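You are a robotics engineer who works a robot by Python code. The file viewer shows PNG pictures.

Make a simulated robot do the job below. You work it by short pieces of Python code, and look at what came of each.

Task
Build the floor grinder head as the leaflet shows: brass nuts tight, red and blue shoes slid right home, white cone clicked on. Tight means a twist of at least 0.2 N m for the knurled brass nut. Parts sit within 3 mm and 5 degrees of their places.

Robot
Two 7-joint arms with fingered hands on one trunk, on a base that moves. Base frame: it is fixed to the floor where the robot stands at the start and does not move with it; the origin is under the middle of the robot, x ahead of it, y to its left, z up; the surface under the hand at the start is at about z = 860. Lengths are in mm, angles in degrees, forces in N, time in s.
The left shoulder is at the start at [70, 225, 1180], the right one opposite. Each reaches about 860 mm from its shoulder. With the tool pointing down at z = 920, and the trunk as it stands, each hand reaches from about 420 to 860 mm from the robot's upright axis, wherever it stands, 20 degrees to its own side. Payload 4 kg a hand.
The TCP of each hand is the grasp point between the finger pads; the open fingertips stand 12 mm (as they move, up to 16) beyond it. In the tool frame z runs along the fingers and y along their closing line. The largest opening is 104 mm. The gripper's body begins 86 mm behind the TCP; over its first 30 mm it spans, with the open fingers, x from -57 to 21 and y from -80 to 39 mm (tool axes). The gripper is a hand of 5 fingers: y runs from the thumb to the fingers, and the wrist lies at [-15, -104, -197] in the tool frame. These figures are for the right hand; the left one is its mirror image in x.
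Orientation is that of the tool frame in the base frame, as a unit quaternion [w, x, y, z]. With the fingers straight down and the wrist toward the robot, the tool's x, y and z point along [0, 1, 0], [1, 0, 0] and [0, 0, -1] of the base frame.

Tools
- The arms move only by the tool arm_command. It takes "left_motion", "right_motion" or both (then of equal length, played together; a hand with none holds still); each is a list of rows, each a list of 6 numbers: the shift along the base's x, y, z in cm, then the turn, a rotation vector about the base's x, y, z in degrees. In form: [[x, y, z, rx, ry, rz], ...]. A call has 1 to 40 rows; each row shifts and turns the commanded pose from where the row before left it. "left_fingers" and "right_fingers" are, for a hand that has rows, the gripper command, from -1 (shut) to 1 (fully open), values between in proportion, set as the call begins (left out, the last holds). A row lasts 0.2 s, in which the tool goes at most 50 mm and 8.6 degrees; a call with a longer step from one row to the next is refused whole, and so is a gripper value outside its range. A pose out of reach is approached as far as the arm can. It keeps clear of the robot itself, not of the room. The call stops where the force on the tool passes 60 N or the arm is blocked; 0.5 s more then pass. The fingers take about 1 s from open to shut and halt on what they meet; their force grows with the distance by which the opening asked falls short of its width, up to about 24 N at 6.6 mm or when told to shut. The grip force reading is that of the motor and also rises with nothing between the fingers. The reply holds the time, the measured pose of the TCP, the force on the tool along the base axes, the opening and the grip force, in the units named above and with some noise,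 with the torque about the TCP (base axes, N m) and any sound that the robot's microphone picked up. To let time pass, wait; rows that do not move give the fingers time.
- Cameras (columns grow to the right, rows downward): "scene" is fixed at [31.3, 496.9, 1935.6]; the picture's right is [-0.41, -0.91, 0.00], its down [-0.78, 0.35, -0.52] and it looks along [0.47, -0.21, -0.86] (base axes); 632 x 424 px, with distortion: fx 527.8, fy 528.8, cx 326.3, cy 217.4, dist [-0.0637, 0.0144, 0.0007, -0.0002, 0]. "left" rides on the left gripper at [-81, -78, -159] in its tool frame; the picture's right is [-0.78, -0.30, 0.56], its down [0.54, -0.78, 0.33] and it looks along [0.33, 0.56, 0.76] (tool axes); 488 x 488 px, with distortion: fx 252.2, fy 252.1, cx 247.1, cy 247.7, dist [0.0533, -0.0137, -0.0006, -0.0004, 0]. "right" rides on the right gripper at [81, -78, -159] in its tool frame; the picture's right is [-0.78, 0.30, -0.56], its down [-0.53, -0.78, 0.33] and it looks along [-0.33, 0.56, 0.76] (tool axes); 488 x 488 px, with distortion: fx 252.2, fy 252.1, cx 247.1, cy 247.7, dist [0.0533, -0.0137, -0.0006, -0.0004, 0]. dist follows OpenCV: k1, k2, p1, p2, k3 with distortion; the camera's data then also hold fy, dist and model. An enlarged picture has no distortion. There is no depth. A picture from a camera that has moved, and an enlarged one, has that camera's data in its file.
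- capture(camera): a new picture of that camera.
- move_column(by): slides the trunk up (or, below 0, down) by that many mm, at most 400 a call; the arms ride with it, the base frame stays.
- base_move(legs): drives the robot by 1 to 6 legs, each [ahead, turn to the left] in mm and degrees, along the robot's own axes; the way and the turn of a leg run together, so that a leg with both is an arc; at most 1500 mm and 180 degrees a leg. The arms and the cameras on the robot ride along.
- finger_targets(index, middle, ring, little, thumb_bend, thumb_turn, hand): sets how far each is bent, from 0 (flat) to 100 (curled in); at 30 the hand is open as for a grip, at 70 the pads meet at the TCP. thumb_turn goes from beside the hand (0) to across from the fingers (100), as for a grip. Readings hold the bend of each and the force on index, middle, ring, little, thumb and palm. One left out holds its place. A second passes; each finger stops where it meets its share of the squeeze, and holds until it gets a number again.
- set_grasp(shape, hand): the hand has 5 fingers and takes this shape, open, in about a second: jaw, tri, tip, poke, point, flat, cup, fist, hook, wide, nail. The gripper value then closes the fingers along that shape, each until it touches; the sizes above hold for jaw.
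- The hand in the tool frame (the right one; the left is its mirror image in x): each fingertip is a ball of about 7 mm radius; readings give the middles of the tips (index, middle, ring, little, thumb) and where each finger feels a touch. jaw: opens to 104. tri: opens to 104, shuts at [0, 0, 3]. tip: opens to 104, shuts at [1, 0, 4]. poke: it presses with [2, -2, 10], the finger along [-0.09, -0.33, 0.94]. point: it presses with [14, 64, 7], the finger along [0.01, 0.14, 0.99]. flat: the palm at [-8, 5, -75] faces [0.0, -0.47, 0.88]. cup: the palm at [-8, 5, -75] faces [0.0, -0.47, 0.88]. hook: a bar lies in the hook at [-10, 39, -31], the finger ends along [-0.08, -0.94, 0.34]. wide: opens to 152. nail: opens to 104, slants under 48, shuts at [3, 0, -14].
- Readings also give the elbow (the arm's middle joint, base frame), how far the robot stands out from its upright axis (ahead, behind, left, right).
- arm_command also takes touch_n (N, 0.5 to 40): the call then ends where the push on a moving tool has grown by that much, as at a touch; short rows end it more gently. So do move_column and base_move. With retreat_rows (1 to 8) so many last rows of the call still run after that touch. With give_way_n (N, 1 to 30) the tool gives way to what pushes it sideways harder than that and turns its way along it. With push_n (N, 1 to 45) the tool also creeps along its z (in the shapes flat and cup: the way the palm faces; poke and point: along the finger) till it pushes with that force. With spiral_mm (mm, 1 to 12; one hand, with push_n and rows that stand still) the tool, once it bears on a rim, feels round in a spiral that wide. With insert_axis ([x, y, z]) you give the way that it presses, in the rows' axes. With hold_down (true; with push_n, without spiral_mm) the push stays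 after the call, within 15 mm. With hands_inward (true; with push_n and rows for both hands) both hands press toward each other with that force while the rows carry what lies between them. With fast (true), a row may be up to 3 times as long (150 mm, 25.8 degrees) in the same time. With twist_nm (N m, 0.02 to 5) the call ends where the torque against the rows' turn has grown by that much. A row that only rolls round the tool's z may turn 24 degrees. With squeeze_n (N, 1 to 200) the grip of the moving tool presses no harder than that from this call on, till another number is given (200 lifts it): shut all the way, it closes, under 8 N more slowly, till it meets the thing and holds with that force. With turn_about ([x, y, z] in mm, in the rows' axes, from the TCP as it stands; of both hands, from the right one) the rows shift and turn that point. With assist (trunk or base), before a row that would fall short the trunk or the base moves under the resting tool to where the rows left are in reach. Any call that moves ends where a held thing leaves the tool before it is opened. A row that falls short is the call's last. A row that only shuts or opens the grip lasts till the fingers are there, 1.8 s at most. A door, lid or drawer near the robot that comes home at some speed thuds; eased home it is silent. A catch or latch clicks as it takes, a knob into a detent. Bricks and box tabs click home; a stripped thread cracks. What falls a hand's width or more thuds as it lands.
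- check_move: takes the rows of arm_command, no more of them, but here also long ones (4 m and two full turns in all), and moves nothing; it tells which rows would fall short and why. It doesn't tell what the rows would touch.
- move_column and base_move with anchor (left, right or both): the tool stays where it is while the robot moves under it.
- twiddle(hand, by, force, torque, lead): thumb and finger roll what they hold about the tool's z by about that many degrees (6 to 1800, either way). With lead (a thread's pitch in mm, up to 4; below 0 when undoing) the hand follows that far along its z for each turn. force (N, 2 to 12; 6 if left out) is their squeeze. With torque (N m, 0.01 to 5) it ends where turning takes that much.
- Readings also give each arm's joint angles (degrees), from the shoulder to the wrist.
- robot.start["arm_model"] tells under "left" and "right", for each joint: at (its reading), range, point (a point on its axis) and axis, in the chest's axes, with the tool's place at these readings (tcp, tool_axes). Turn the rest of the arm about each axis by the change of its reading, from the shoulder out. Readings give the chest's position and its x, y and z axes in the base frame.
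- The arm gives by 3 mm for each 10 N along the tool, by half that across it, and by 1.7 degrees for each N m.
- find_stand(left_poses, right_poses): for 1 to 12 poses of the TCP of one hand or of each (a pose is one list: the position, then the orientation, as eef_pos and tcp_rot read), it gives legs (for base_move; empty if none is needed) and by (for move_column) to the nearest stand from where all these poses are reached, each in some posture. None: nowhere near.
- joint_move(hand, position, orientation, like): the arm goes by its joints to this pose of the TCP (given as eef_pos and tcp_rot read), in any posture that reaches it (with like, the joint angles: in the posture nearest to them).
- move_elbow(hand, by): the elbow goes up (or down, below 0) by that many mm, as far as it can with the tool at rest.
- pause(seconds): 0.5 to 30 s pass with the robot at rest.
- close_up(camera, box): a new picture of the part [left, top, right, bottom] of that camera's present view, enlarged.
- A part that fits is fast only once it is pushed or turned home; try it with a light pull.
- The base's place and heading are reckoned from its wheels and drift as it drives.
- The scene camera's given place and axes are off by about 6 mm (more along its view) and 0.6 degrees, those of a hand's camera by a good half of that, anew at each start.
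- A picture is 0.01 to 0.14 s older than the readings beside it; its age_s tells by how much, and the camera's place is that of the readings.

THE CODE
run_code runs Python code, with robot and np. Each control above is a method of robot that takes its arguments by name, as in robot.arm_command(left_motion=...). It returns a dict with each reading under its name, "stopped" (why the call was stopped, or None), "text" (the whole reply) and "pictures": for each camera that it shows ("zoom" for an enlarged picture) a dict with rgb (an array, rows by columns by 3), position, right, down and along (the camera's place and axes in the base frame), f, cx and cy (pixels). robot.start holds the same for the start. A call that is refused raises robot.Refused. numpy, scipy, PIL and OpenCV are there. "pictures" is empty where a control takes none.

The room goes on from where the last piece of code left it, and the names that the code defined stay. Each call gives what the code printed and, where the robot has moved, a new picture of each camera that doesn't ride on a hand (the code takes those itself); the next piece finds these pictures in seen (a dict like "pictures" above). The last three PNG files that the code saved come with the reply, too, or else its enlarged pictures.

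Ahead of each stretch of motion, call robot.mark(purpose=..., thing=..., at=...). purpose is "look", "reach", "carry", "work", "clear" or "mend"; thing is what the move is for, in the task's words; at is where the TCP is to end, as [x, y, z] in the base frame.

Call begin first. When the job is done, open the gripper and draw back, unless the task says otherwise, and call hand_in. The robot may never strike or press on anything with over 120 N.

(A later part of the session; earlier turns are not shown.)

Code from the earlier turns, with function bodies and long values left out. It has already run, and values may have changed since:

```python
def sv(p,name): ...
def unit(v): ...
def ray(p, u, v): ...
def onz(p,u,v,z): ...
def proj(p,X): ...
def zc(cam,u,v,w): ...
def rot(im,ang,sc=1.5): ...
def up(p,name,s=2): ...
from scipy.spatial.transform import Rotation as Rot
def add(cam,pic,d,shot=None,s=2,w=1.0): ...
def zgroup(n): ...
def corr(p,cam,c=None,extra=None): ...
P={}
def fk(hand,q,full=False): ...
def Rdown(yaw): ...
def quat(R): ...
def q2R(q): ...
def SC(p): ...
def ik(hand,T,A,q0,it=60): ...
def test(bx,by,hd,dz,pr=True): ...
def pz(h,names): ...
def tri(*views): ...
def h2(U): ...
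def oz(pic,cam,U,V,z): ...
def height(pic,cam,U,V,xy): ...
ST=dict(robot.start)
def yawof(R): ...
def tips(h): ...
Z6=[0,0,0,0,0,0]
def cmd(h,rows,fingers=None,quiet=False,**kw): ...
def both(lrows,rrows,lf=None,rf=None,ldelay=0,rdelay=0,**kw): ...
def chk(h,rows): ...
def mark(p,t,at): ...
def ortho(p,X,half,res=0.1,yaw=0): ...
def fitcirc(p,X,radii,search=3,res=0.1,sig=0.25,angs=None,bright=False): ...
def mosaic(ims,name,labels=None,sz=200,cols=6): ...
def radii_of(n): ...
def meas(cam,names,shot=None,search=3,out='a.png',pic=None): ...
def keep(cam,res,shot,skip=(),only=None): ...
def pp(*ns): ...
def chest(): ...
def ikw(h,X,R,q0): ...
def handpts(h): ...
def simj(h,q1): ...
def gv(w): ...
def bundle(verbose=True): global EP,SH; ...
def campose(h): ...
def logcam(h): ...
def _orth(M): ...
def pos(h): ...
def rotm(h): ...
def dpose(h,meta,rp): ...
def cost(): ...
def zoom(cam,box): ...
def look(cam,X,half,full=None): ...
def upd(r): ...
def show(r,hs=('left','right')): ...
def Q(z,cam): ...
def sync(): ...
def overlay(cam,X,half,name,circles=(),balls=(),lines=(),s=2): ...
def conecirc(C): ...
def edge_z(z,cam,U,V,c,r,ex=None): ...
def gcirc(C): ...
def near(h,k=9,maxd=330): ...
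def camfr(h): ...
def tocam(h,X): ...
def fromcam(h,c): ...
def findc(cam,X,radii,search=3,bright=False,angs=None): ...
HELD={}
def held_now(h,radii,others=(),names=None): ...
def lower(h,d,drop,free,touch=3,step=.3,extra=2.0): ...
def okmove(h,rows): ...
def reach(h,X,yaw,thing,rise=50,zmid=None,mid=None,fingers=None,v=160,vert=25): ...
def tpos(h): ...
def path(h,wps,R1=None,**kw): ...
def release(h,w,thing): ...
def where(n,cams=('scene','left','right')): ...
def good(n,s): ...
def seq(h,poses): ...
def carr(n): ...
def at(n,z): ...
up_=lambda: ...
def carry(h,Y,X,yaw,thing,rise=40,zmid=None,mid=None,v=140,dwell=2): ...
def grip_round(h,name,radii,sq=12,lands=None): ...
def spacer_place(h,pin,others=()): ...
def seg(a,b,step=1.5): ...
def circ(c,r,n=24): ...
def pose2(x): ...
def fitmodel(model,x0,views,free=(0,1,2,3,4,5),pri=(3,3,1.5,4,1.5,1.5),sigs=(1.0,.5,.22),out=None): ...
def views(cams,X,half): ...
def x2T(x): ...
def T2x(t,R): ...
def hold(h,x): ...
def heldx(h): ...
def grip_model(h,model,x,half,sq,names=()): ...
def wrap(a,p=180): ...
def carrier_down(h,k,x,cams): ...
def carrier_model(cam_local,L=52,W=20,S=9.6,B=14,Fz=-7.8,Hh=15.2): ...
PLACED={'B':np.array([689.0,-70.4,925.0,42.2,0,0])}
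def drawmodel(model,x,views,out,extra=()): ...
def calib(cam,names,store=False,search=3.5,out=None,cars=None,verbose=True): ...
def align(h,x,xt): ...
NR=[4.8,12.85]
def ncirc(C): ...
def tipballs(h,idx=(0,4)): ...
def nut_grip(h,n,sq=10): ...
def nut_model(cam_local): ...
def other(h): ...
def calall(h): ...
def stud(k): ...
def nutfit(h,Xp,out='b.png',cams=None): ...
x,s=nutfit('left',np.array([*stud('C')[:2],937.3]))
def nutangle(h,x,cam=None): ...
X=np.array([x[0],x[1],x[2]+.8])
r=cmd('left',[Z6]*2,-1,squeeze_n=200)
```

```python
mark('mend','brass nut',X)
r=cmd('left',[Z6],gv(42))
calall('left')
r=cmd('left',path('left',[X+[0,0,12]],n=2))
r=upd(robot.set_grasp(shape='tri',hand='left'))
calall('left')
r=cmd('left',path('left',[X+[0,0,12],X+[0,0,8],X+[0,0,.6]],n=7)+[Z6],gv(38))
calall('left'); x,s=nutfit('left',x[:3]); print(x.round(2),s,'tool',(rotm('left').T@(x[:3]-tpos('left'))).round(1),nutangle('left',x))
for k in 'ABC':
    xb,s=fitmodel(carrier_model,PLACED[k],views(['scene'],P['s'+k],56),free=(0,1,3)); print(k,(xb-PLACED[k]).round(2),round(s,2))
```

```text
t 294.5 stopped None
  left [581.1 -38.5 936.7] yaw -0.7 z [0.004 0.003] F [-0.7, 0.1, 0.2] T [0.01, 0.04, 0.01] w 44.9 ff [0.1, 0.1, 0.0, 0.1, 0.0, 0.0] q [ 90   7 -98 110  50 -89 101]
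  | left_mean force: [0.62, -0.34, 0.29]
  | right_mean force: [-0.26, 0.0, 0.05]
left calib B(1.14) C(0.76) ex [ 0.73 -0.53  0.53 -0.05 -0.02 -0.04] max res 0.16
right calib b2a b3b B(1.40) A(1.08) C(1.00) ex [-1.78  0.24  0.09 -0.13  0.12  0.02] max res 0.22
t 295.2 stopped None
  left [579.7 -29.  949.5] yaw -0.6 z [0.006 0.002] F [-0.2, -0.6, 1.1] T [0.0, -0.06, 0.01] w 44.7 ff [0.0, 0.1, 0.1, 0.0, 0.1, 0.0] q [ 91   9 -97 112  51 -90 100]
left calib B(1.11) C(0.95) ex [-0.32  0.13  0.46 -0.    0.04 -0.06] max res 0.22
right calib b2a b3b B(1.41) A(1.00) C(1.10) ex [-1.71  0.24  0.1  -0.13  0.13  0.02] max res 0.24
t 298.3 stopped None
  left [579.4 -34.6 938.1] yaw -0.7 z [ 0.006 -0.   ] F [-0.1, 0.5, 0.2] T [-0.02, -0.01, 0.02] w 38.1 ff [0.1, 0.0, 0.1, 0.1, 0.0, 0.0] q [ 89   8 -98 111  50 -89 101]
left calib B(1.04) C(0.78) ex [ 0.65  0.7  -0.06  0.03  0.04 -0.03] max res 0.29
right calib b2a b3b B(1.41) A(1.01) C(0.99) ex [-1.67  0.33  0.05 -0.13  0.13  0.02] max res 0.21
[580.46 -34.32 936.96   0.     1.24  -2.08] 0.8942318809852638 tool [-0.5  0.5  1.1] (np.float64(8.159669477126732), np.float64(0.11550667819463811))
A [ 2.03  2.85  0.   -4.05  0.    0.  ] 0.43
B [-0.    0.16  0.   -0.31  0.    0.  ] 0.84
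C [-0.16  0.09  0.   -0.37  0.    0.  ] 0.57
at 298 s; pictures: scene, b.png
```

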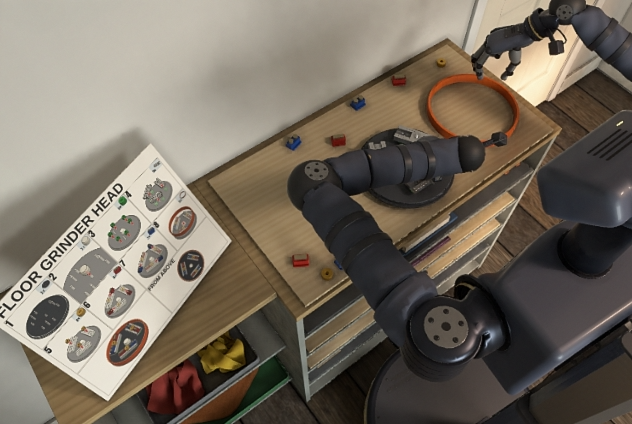

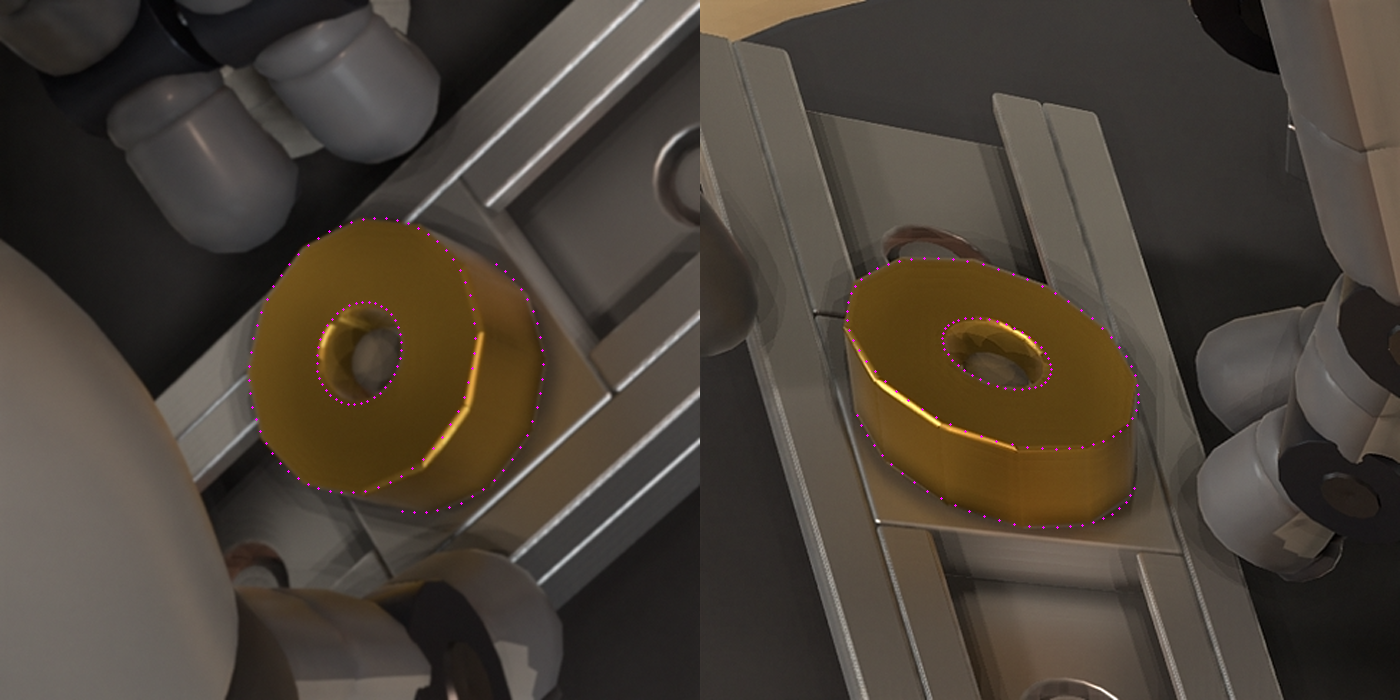

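```python
mark('work','brass nut',X)
r=cmd('left',[Z6]*2,-1,squeeze_n=20)
rows=[[0,0,0,0,0,-2.5]]*20; okmove('left',rows)
r=cmd('left',rows,twist_nm=0.28)
calall('left'); print('tool',(rotm('left').T@(x[:3]-tpos('left'))).round(1),nutangle('left',x))
overlay('right',x[:3],30,'a.png',circles=ncirc(x[:3]));
```

```text
t 300.0 stopped None
  left [579.6 -34.5 937.8] yaw -0.7 z [ 0.006 -0.   ] F [0.4, -0.3, -1.1] T [-0.02, -0.04, 0.0] w 17.1 ff [7.3, 6.3, 0.0, 0.0, 12.1, 0.0] q [ 89   8 -98 111  50 -89 101]
  | left_mean force: [0.28, 0.2, 0.06]
  | left_touch: [[-7.6, 11.1, 4.3], [5.9, 9.3, 4.3], -, -, [-1.1, -11.9, 2.6]]
  | right_mean force: [0.14, -0.04, 0.07]
t 305.3 stopped None
  left [581.6 -32.5 938.8] yaw -50.0 z [0.01  0.002] F [2.4, 1.1, 0.3] T [0.0, -0.08, 0.23] w 15.4 ff [10.7, 12.8, 0.0, 0.1, 17.3, 0.0] q [  92   20 -101  112   61  -52   48]
  | left_touch: [[-7.4, 12.1, 4.4], [6.1, 10.1, 6.5], -, -, [-1.8, -12.5, 3.0]]
left calib A(0.78) C(0.91) ex [ 0.3  -0.7  -1.   -0.1   0.01 -0.07] max res 0.24
right calib b2a b3b B(1.39) A(1.09) C(0.89) ex [-1.17 -0.25  0.49 -0.08  0.08 -0.03] max res 0.26
tool [-1.5 -0.4  0.8] (np.float64(1.6004395434079404), np.float64(0.07381094357663431))
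at 305 s; pictures: scene, a.png
```

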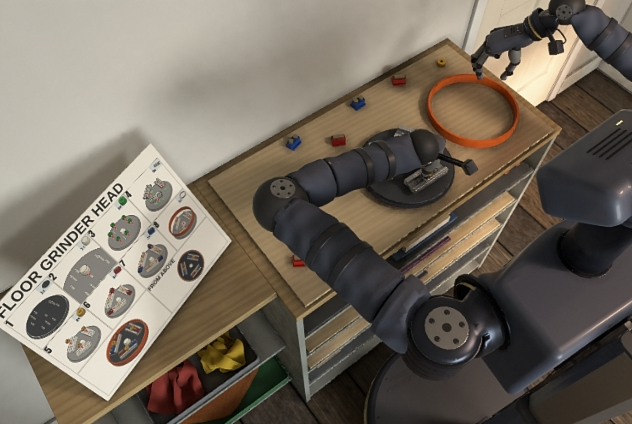

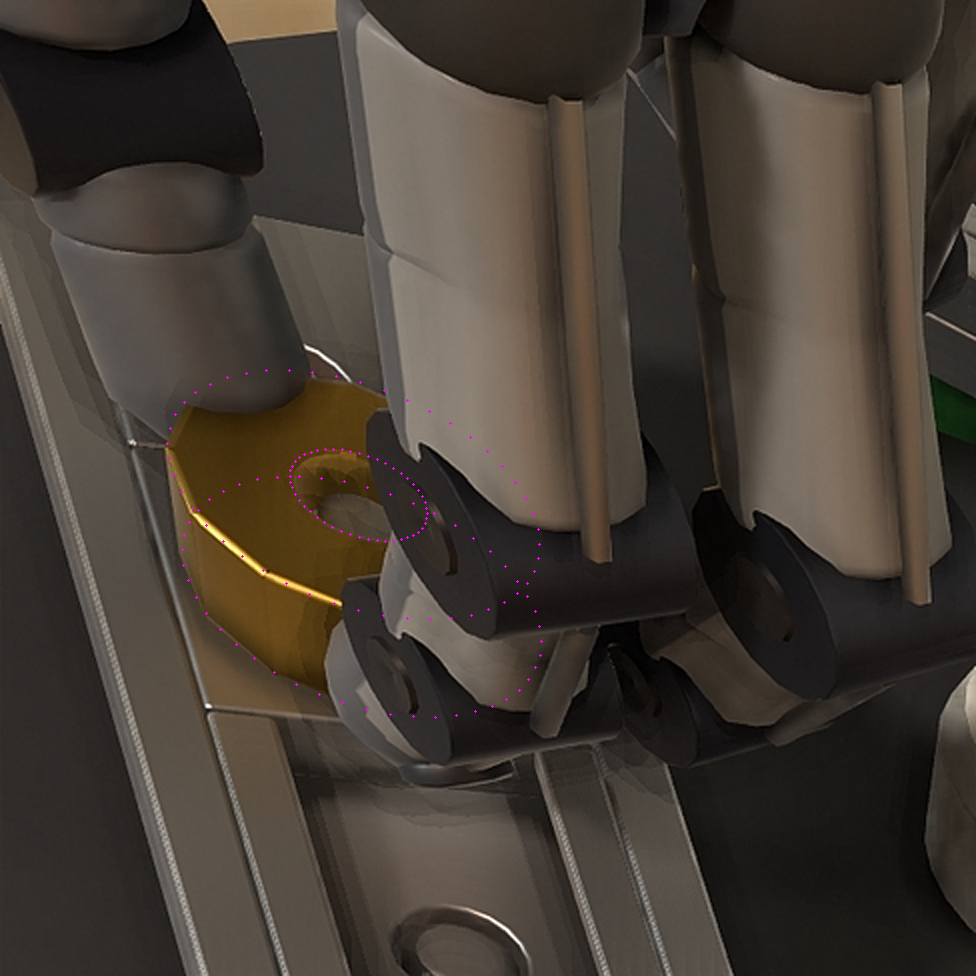

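```python
a0=nutangle('left',x,'left'); print(a0)
rows=[[0,0,0,0,0,-2.5]]*10; okmove('left',rows)
r=cmd('left',rows,twist_nm=0.11)
calall('left'); print('tool',(rotm('left').T@(x[:3]-tpos('left'))).round(1),nutangle('left',x),nutangle('left',x,'left'))
overlay('right',x[:3],30,'a.png',circles=ncirc(x[:3]));overlay('left',x[:3],30,'b.png',circles=ncirc(x[:3]));
```

```text
(np.float64(8.671960279367957), np.float64(0.034146159306277624))
t 308.5 stopped stopped in row 10 (left hand): the torque grew by the amount asked; the commanded pose is now the measured one
  left [583.8 -32.2 937.1] yaw -71.0 z [ 0.016 -0.002] F [0.0, 1.4, 0.1] T [-0.03, -0.08, 0.27] w 14.7 ff [10.9, 15.4, 0.0, 0.0, 19.8, 0.1] q [  92   22 -101  105   81  -43   11]
  | left_touch: [[-6.3, 12.9, 4.5], [4.4, 10.5, 7.9], -, -, [0.4, -11.9, 3.2]]
  | stopped in row 10 (left hand): the torque grew by the amount asked; the commanded pose is now the measured one
left calib A(1.10) C(0.90) ex [-0.26 -1.55  0.22 -0.04 -0.01  0.01] max res 0.20
right calib b3b B(1.41) A(1.03) C(1.00) ex [ 0.56 -0.15  0.51 -0.01  0.06  0.  ] max res 0.38
tool [-3.1 -0.6  0.4] (np.float64(20.74407580310942), np.float64(0.07846620328159515)) (np.float64(25.144499609563425), np.float64(0.046318409950833805))
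at 309 s; pictures: scene, a.png, b.png
```

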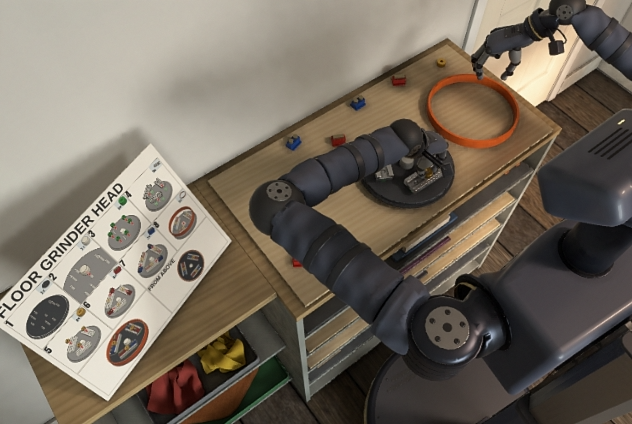

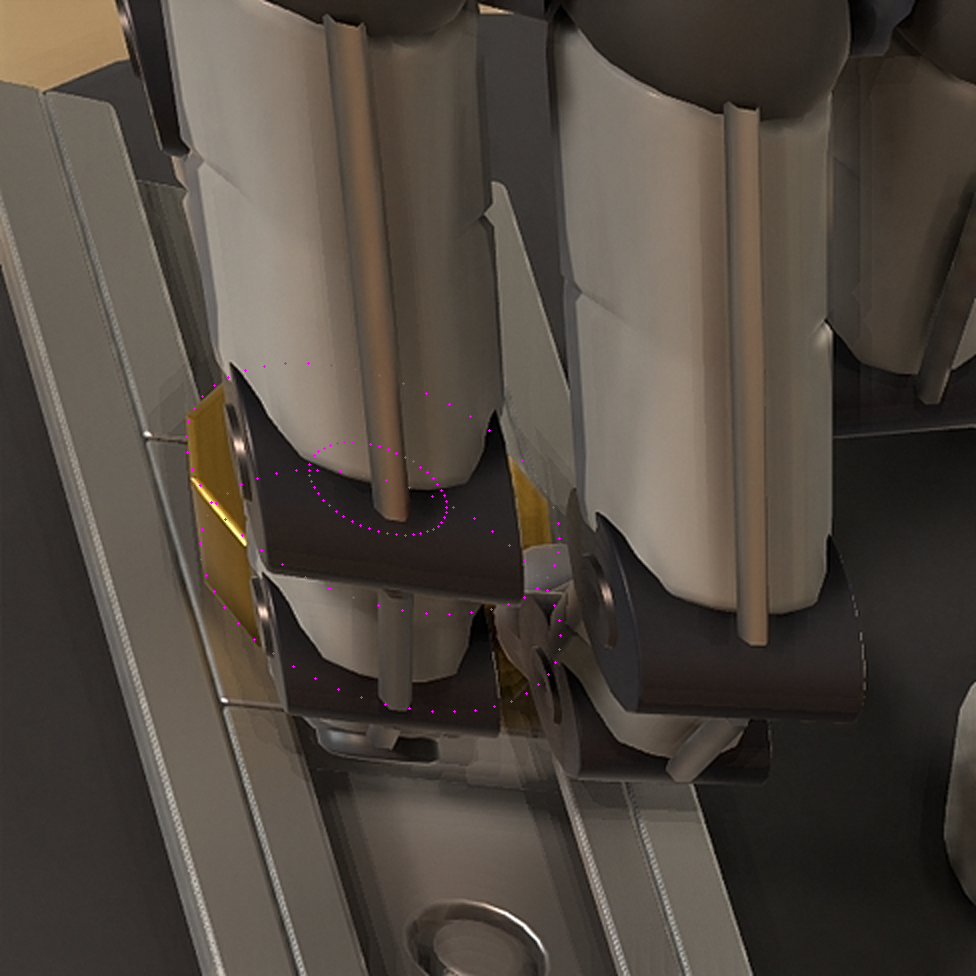

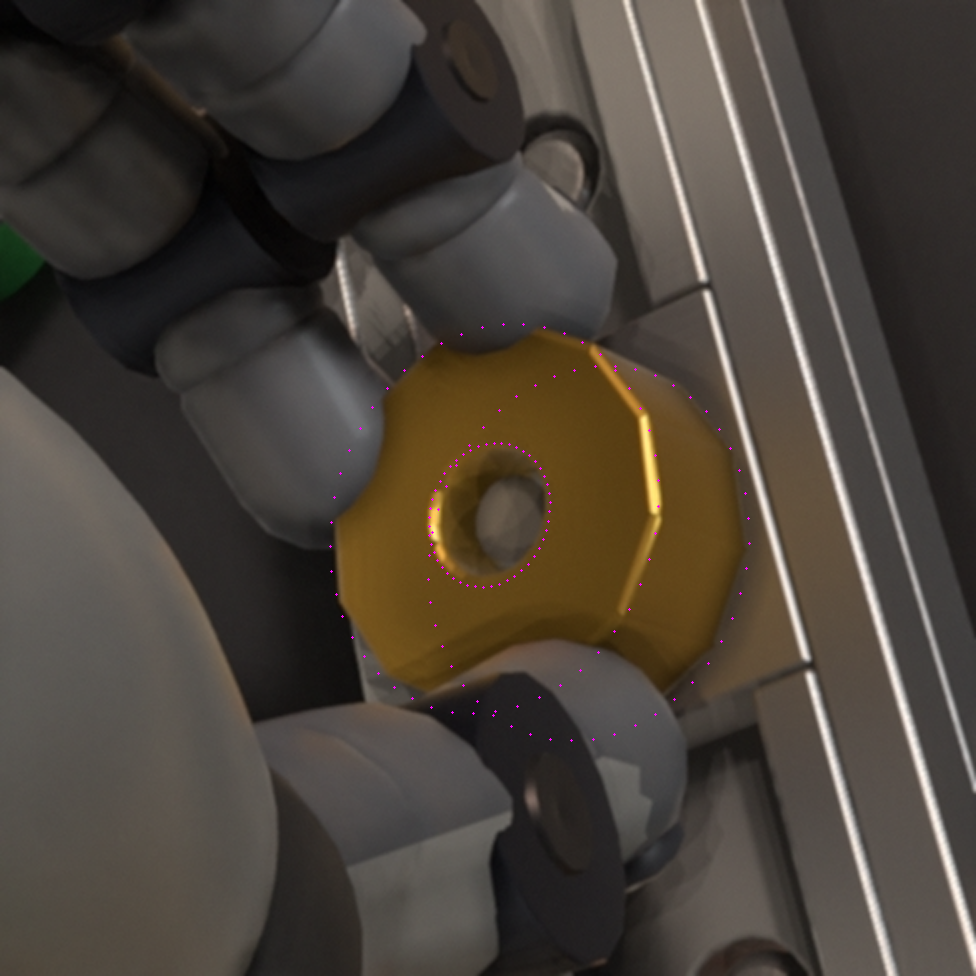

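```python
NUT={'C':x[:3].copy()}
def tighten(h,k,yaw0,target=0.34,maxturn=60,zup=1.9):
    N=NUT[k]; X=N+[0,0,zup]; mark('work','brass nut',X)
    r=cmd(h,path(h,[X+[0,0,1],X],Rdown(yaw0),w=40)+[Z6]); calall(h)
    e=X-tpos(h); print('off',e.round(1))
    if np.hypot(*e[:2])>1.8 or abs(e[2])>.8: r=cmd(h,[[*(e/10*.8).tolist(),0,0,0],Z6]); calall(h); print('off',(X-tpos(h)).round(1))
    xx=np.array([*N,0,0,0]); a0=nutangle(h,xx,h)[0]
    r=cmd(h,[Z6]*3,-1,squeeze_n=22)
    rows=[[0,0,0,0,0,-2.5]]*int(maxturn/2.5); okmove(h,rows)
    r=cmd(h,rows,twist_nm=target)
    calall(h); print('tool',(rotm(h).T@(N-tpos(h))).round(1),'nut angle %.0f -> %.0f'%(a0,nutangle(h,xx,h)[0]))
    overlay(h,N,30,'a.png',circles=ncirc(N)); overlay(other(h),N,30,'b.png',circles=ncirc(N))
r=cmd('left',[Z6],gv(38)); calall('left')
tighten('left','C',-15,maxturn=45)
```

```text
t 310.0 stopped None
  left [583.8 -32.1 936.9] yaw -71.5 z [ 0.013 -0.001] F [0.2, -0.3, 1.3] T [0.02, -0.04, -0.02] w 38.4 ff [0.0, 0.1, 0.0, 0.1, 0.0, 0.0] q [  92   22 -101  105   82  -43   10]
  | left_mean force: [-0.21, 0.28, 0.06]
  | right_mean force: [-0.03, 0.12, -0.09]
left calib A(1.11) C(0.89) ex [-0.29 -1.65  0.28 -0.05 -0.    0.02] max res 0.20
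right calib b2b b3b B(1.40) A(0.97) C(0.96) ex [ 0.33 -0.15  0.62 -0.05  0.04 -0.03] max res 0.28
t 312.2 stopped None
  left [580.2 -34.4 939.2] yaw -15.1 z [-0.002 -0.003] F [0.4, -0.3, 0.4] T [-0.02, 0.0, 0.0] w 38.4 ff [0.0, 0.0, 0.0, 0.0, 0.0, 0.1] q [ 90  13 -99 114  50 -78  88]
left calib B(0.95) C(0.84) ex [ 0.02  0.27  0.82  0.    0.03 -0.18] max res 0.37
right calib b2a b3b B(1.41) A(0.98) C(0.99) ex [ 0.28  0.02  0.45 -0.06  0.03 -0.04] max res 0.30
off [ 0.1  0.1 -1.1]
t 312.7 stopped None
  left [579.8 -34.2 938. ] yaw -15.3 z [ 0.    -0.004] F [-1.1, -0.1, -0.3] T [0.01, -0.02, 0.0] w 38.4 ff [0.0, 0.1, 0.0, 0.0, 0.0, 0.0] q [ 90  12 -99 114  49 -78  88]
left calib B(0.98) C(0.81) ex [ 0.36 -0.01  0.34 -0.02  0.01 -0.06] max res 0.30
right calib b3a b2a b3b B(1.39) A(1.00) C(0.99) ex [ 0.11  0.1   0.71 -0.07  0.02 -0.04] max res 0.30
off [0.3 0.  0.6]
t 314.8 stopped None
  left [580.  -34.1 937.9] yaw -15.2 z [ 0.001 -0.004] F [0.5, 0.7, -0.1] T [-0.01, -0.04, 0.0] w 16.0 ff [8.8, 9.1, 0.0, 0.1, 15.0, 0.0] q [ 90  12 -99 114  49 -78  88]
  | left_mean force: [0.5, -0.26, 0.16]
  | left_touch: [[-6.5, 11.6, 3.7], [6.5, 12.5, 5.3], -, -, [0.1, -12.5, 3.2]]
  | right_mean force: [-0.14, 0.1, 0.02]
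t 317.9 stopped stopped in row 10 (left hand): the torque grew by the amount asked; the commanded pose is now the measured one
  left [581.6 -31.3 938.3] yaw -36.6 z [0.006 0.006] F [0.3, 1.6, 1.1] T [0.08, -0.14, 0.31] w 13.9 ff [13.4, 23.1, 0.0, 0.0, 23.8, 0.0] q [  91   18 -100  113   53  -62   65]
  | left_touch: [[-7.6, 12.3, 5.5], [5.8, 11.5, 9.3], -, -, [-4.3, -11.5, 2.8]]
  | stopped in row 10 (left hand): the torque grew by the amount asked; the commanded pose is now the measured one
left calib B(0.54) A(0.58) C(0.94) ex [ 0.26 -0.5   0.43 -0.09  0.01 -0.02] max res 0.38
right calib b2a b3b B(1.38) A(1.11) C(0.91) ex [ 0.63  0.38  0.51 -0.05  0.08 -0.01] max res 0.36
tool [-2.6  0.2  1.7] nut angle 19 -> 16
at 318 s; pictures: scene, a.png, b.png
```

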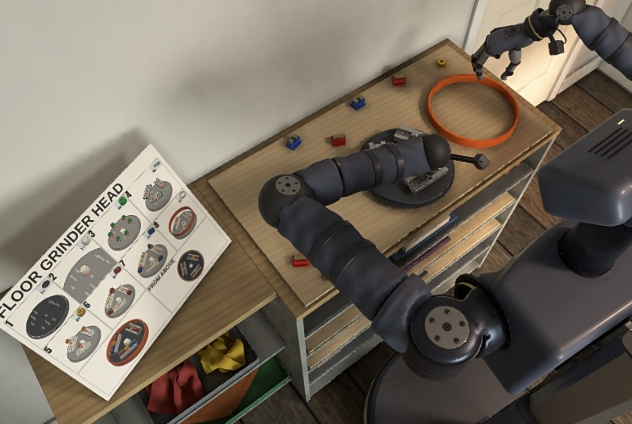

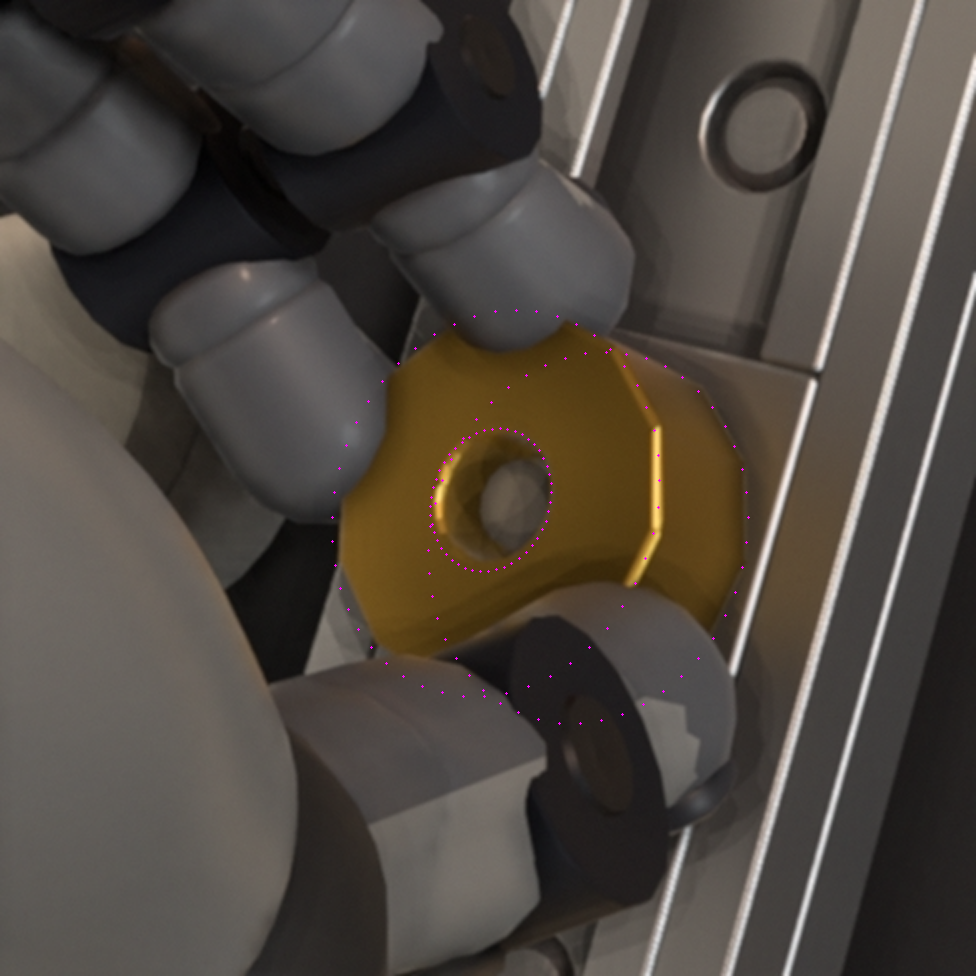

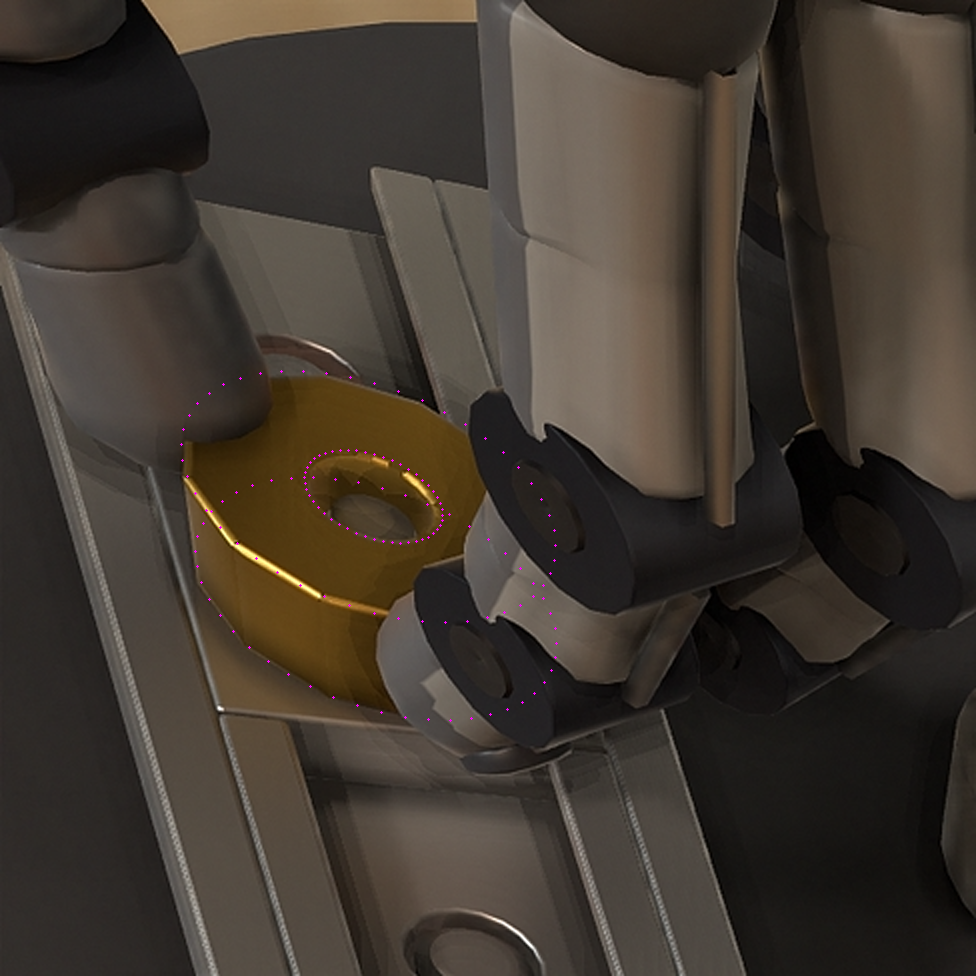

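```python
def tighten(h,k,yaw0,target=0.33,maxturn=60,zup=1.6,tilt=2.5,sq=17,first=None):
    N=NUT[k]; X=N+[0,0,zup]; mark('work','brass nut',X)
    R=Rdown(yaw0); R=Rot.from_rotvec(np.cross(R[:,1],[0,0,1])*tilt,degrees=True).as_matrix()@R
    r=cmd(h,path(h,[X+[0,0,1.5],X],R,w=40,n=first)+[Z6],gv(38) if first else None); calall(h)
    e=X-tpos(h); print('off',e.round(1))
    if np.hypot(*e[:2])>2 or abs(e[2])>1.2: r=cmd(h,[[*(e/10*.7).tolist(),0,0,0],Z6]); calall(h); print('off',(X-tpos(h)).round(1))
    xx=np.array([*N,0,0,0]); a0=nutangle(h,xx,h)[0]
    r=cmd(h,[Z6]*3,-1,squeeze_n=sq)
    rows=[[0,0,0,0,0,-2.5]]*int(maxturn/2.5); okmove(h,rows)
    r=cmd(h,rows,twist_nm=target)
    calall(h); print('tool',(rotm(h).T@(N-tpos(h))).round(1),'nut angle %.0f -> %.0f'%(a0,nutangle(h,xx,h)[0]))
    overlay(h,N,30,'a.png',circles=ncirc(N)); overlay(other(h),N,30,'b.png',circles=ncirc(N))
r=cmd('left',[Z6],gv(38)); calall('left')
tighten('left','C',-97,maxturn=40)
```

```text
t 319.4 stopped None
  left [581.4 -32.1 938.7] yaw -37.1 z [0.002 0.005] F [0.0, -0.1, -0.1] T [-0.01, -0.02, 0.01] w 38.3 ff [0.1, 0.1, 0.1, 0.1, 0.0, 0.0] q [  91   18 -100  113   54  -61   64]
  | left_mean force: [0.92, 0.43, 0.41]
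  | right_mean force: [-0.18, 0.01, 0.12]
left calib B(0.54) A(0.54) C(0.92) ex [-0.43 -0.28 -0.08 -0.12  0.02 -0.02] max res 0.34
right calib b2a b3b B(1.39) A(1.11) C(0.94) ex [ 0.32 -0.01  0.65 -0.03  0.08 -0.02] max res 0.32
t 321.7 stopped None
  left [581.5 -33.4 938.4] yaw -97.2 z [ 0.003 -0.043] F [0.6, 0.8, 0.3] T [-0.03, 0.03, 0.03] w 37.9 ff [0.0, 0.0, 0.1, 0.0, 0.0, 0.0] q [ 86  20 -94  95 108 -51 -36]
left calib B(0.54) A(1.18) C(0.91) ex [-0.74 -1.19 -0.06 -0.04  0.02 -0.11] max res 0.24
right calib b2b b3b B(1.41) A(0.99) C(0.86) ex [ 0.4  -0.17  0.66 -0.03  0.08 -0.01] max res 0.33
off [-0.1  0.5  0.2]
t 323.4 stopped None
  left [582.  -33.3 938. ] yaw -97.1 z [ 0.003 -0.042] F [1.2, -0.1, 0.5] T [0.02, 0.06, 0.0] w 17.8 ff [7.5, 8.3, 0.0, 0.1, 14.8, 0.0] q [ 86  20 -94  95 108 -51 -36]
  | left_mean force: [0.04, 0.02, 0.17]
  | left_touch: [[-6.9, 11.1, 2.6], [6.3, 11.2, 2.5], -, -, [-1.6, -12.1, 2.8]]
  | right_mean force: [0.29, 0.02, 0.01]
t 327.6 stopped stopped in row 13 (left hand): the torque grew by the amount asked; the commanded pose is now the measured one
  left [583.2 -33.7 938.5] yaw -125.2 z [-0.02  -0.047] F [2.0, 0.2, 0.5] T [-0.03, -0.05, 0.28] w 16.1 ff [9.0, 16.3, 0.0, 0.0, 17.5, 0.1] q [ 82  12 -88  79 119 -72 -70]
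  | left_touch: [[-7.0, 13.2, 3.9], [6.3, 9.7, 6.8], -, -, [-0.2, -12.1, 3.2]]
  | stopped in row 13 (left hand): the torque grew by the amount asked; the commanded pose is now the measured one
left calib B(0.94) A(0.76) C(0.77) ex [-0.04 -1.9   0.34  0.    0.04  0.02] max res 0.17
right calib b3b B(1.41) A(1.01) C(0.90) ex [ 0.14 -0.28  0.33 -0.    0.1   0.03] max res 0.33
tool [-2.9  0.4  1.8] nut angle 15 -> 14
at 328 s; pictures: scene, a.png, b.png
```

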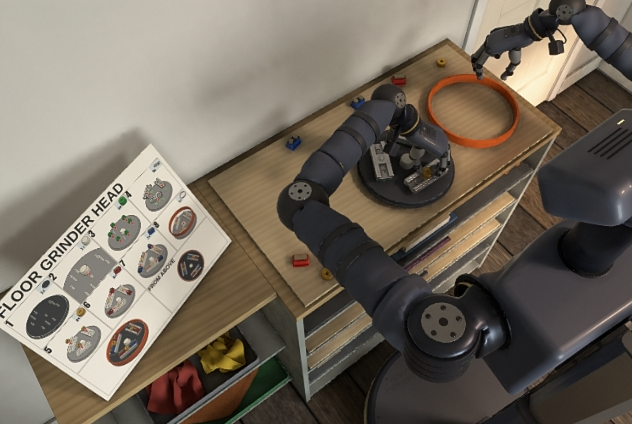

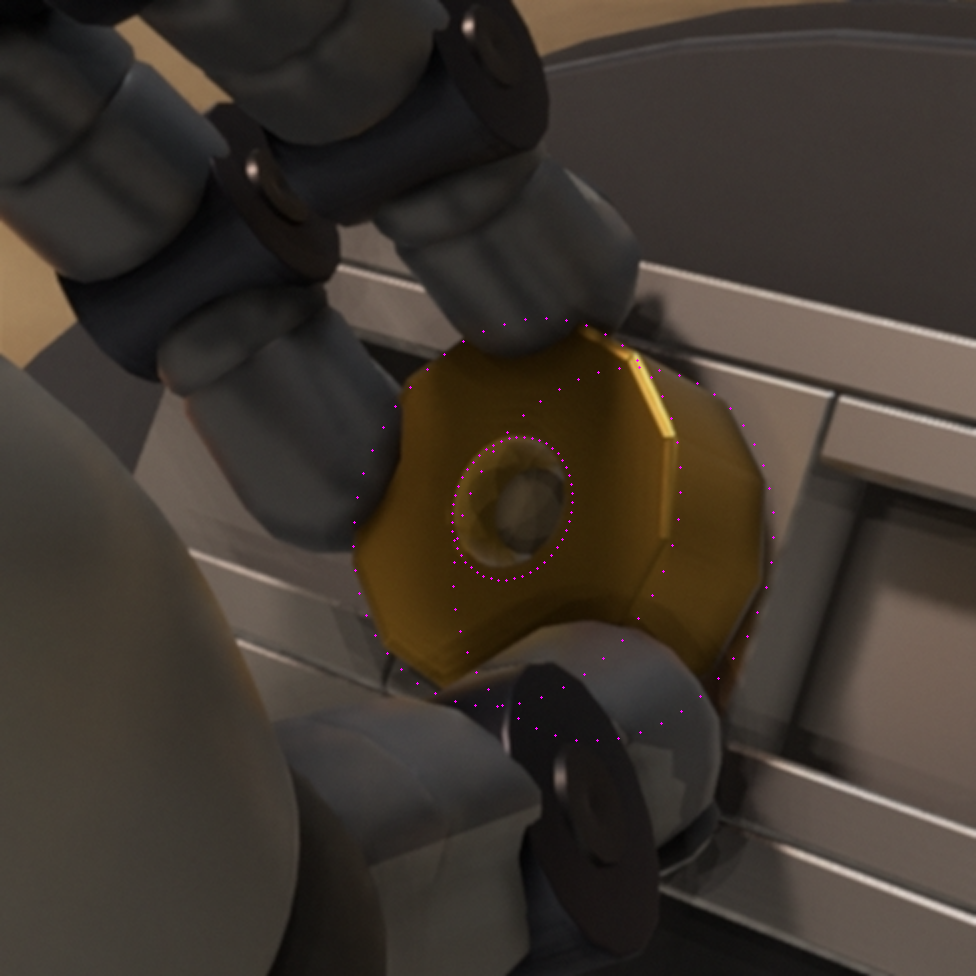

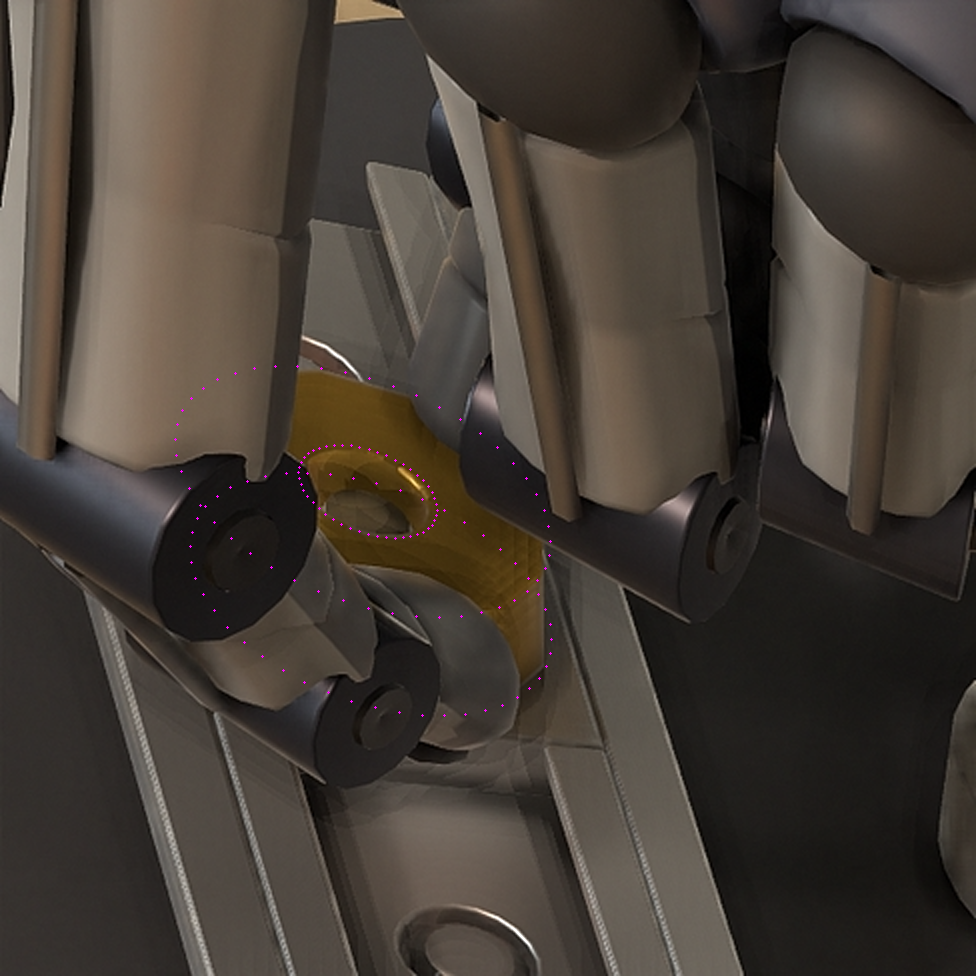

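```python
release('left',40,'brass nut')
def simrows(h,rows,every=3):
    o,Rb=chest(); q=np.array(ST[h+'_joint angles'],float); T,A=fk(h,q); out=[]
    for i,r_ in enumerate(rows):
        T=T+Rb.T@np.array(r_[:3])*10; A=Rb.T@Rot.from_rotvec(r_[3:],degrees=True).as_matrix()@Rb@A
        for k in range(8):
            t,a,pts,axs=fk(h,q,True); e=np.concatenate([(T-t)/300,Rot.from_matrix(A@a.T).as_rotvec()]); J=np.concatenate([np.cross(axs,t-pts)/300,axs],1).T
            q=q+np.degrees(J.T@np.linalg.solve(J@J.T+1e-4*np.eye(6),e))
        if i%every==every-1 or i==len(rows)-1: print(i,q.round().astype(int),'elbow',(Rb@pts[3]+o).round())
    return q
X=np.array([*P['n1'][:2],882.0]); p0=tpos('left')
rows=path('left',[p0+[0,1,40],[525,125,985],X+[2,-6,70]],Rdown(-25),v=130,rfrac=(.12,.95)); okmove('left',rows)
simrows('left',rows+[[0,0,-3.5,0,0,0]]*2); print(ST['left_elbow'])
print(ikw('left',X,Rdown(-25),[0,60,-10,130,60,-60,10]))
```

```text
left calib B(0.91) A(0.74) C(0.85) ex [-0.13 -1.28 -0.06  0.02  0.05 -0.02] max res 0.30
Traceback (most recent call last):
  File "code85", line 12, in <module>
    rows=path('left',[p0+[0,1,40],[525,125,985],X+[2,-6,70]],Rdown(-25),v=130,rfrac=(.12,.95)); okmove('left',rows)
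                                                                                                ~~~~~~^^^^^^^^^^^^^
  File "code47", line 3, in okmove
    if not t.startswith('every row is in reach'): raise Exception(t)
                                                  ^^^^^^^^^^^^^^^^^^
Exception: left hand would fall short: row 17 (row 17: joint 4 at its end (1 is at the shoulder); short by 16.0 mm and 5.0 degrees; the last pose is in reach with the trunk moved by 50.0 mm; with assist the robot looks for a place from which the rows are in reach)
left fingertips at the last pose, as now bent (base frame): [[490.0, 255.0, 947.0], [498.0, 270.0, 947.0], [474.0, 299.0, 1010.0], [477.0, 310.0, 1015.0], [443.0, 286.0, 949.0]]
at 329 s; pictures: scene, 1590_zoom.png, 1591_zoom.png, 1592_zoom.png
```

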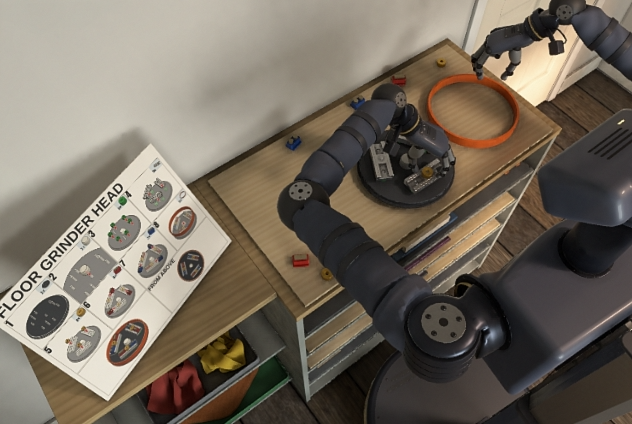

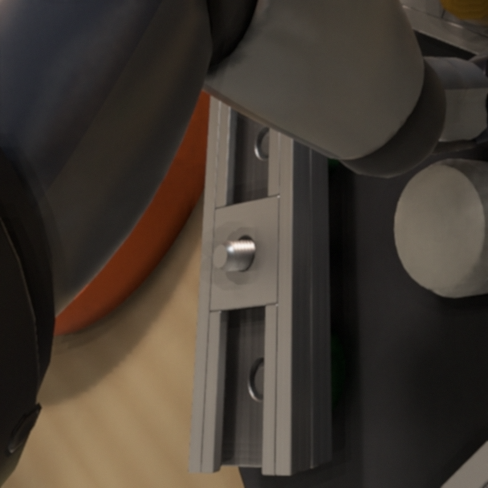

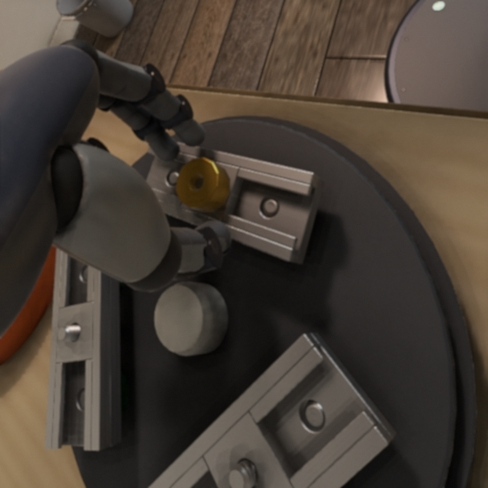

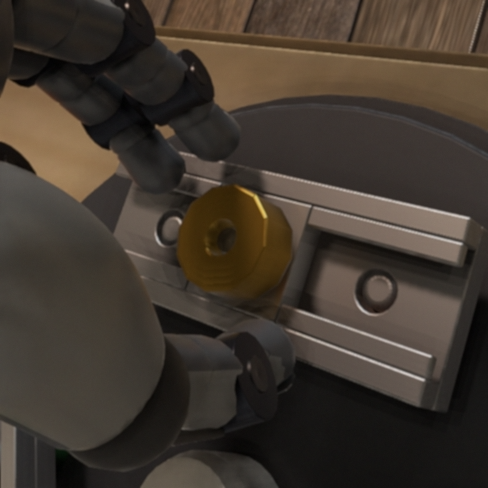

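```python
X=np.array([*P['n1'][:2],882.0]); p0=tpos('left'); mark('reach','brass nut',X)
rows=path('left',[p0+[0,1,38],[525,125,982],X+[2,-6,72]],Rdown(-117),v=150,rfrac=(.12,.95)); okmove('left',rows)
q=simrows('left',rows+[[0,0,-3.5,0,0,0]]*2,every=5)
assert q[1]<80
r=cmd('left',rows)
r=upd(robot.set_grasp(shape='tip',hand='left'))
calib('left',['n1','b1a','b1b'],cars=[])
r=cmd('left',path('left',[X+[0,0,30]],v=45)+[Z6],gv(37))
calib('left',['n1','b1a','b1b'],cars=[])
Y,s,v,z=findc('left',P['n1'],NR); print(Y,s,(Y-tpos('left')).round(1))
overlay('left',pos('left')-[0,0,15],65,'a.png',circles=ncirc(Y),balls=tipballs('left')+[(b-[0,0,30],7) for b,_ in tipballs('left')]);
```

```text
4 [ 86  24 -86  92 121 -74 -65] elbow [ 475.  377. 1163.]
9 [ 84  59 -85 113 122 -78 -72] elbow [ 341.  522. 1164.]
14 [ 74  68 -90 113 116 -73 -85] elbow [ 288.  545. 1145.]
t 332.1 stopped None
  left [468.2 272.  953.8] yaw -116.9 z [ 0.003 -0.002] F [0.2, -0.2, -0.8] T [-0.02, -0.01, 0.01] w 40.0 ff [0.0, 0.0, 0.0, 0.0, 0.0, 0.1] q [ 80  70 -85 116 122 -80 -80]
left calib b1a b1b ex [-0.84 -0.37 -0.03 -0.01  0.04 -0.03] max res 0.07
t 335.2 stopped None
  left [466.9 279.2 912.1] yaw -117.0 z [ 0.001 -0.004] F [-0.4, 0.4, 0.4] T [0.02, -0.02, 0.0] w 34.8 ff [0.0, 0.0, 0.1, 0.1, 0.0, 0.1] q [ 77  70 -89 114 119 -76 -84]
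left calib  ex [0. 0. 0. 0. 0. 0.] max res 0.00
[467.31238161 278.25013864 881.38719054] 0.44019130167578124 [  0.4  -0.9 -30.7]
at 335 s; pictures: scene, a.png
```

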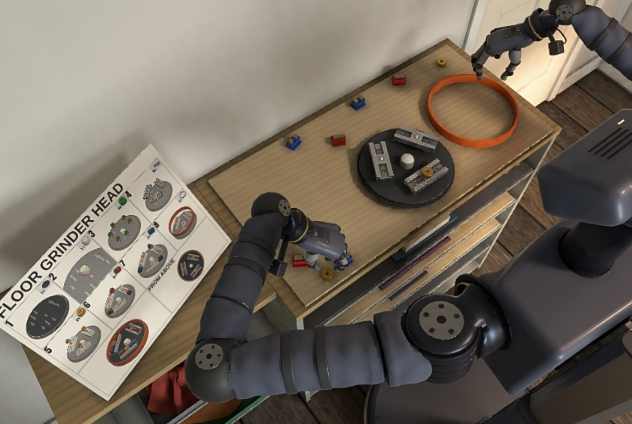

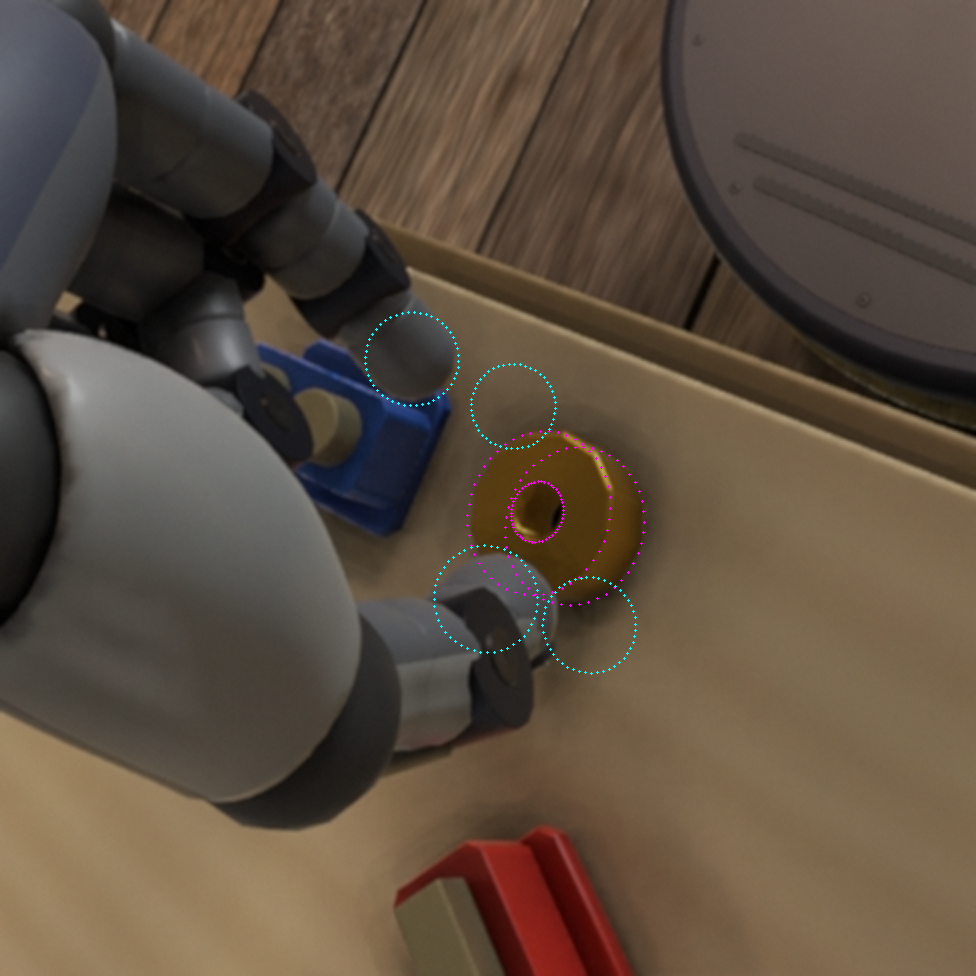

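```python
X=np.array([Y[0],Y[1],882.3])
r=cmd('left',path('left',[X],v=40)+[Z6])
P['n1'][:2]=Y[:2]
Y=nut_grip('left','n1')
r=carry('left',Y,stud('A')+[0,0,12+7],-25,'brass nut',rise=55,zmid=975,v=120,mid=[575,175])
calall('left')
Xp=fromcam('left',HELD['left']); x,s=nutfit('left',Xp); print(Xp.round(2),x.round(2),s,stud('A'))
```

```text
t 336.4 stopped None
  left [467.9 277.9 881.2] yaw -117.0 z [ 0.003 -0.002] F [0.2, 0.7, -0.6] T [-0.01, -0.02, 0.0] w 36.0 ff [0.0, 0.1, 0.0, 0.0, 0.0, 0.1] q [ 74  68 -90 113 116 -73 -86]
left calib B(0.64) C(0.74) ex [-0.2  -0.85  0.88 -0.02  0.17  0.03] max res 0.27
nut in tool frame [-1.  -0.7  0.6] score 0.49
t 337.9 stopped None
  left [467.9 277.9 881.4] yaw -117.0 z [ 0.003 -0.002] F [-0.2, -0.2, 0.1] T [-0.01, 0.01, 0.01] w 20.3 ff [8.6, 0.1, 0.0, 0.0, 8.6, 0.0] q [ 74  68 -90 113 116 -73 -86]
  | left_mean force: [0.04, -0.17, 0.13]
  | left_touch: [[0.9, 12.3, 4.2], -, -, -, [-0.7, -12.5, 2.6]]
  | right_mean force: [-0.14, -0.04, -0.05]
left calib B(0.63) C(0.72) ex [-0.65 -0.21  1.18  0.    0.24  0.05] max res 0.21
held nut in tool frame [-0.9 -0.2  1. ] score 0.45
t 342.5 stopped None
  left [667.6  42.1 953.5] yaw -24.8 z [ 0.001 -0.003] F [0.1, 0.4, -0.1] T [0.01, 0.03, 0.0] w 20.3 ff [8.9, 0.1, 0.1, 0.0, 9.0, 0.1] q [ 87  26 -92 104  57 -64  55]
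  | left_mean force: [0.04, -0.11, -0.12]
  | left_touch: [[0.2, 12.8, 3.9], -, -, -, [-0.4, -11.3, 3.6]]
  | right_mean force: [-0.51, 0.32, -0.26]
left calib B(1.06) A(0.86) C(1.16) ex [ 0.12  0.19 -0.01 -0.02 -0.02  0.  ] max res 0.18
right calib b3b B(1.40) A(1.25) C(1.09) ex [ 0.21 -0.66  0.48 -0.03  0.11  0.01] max res 0.34
[667.2   41.55 952.48] [666.92  41.17 952.94   0.     0.43  -0.41] 0.8681404148351722 [664.9145686   42.08462339 933.89704376]
at 343 s; pictures: scene, a.png, b.png
```

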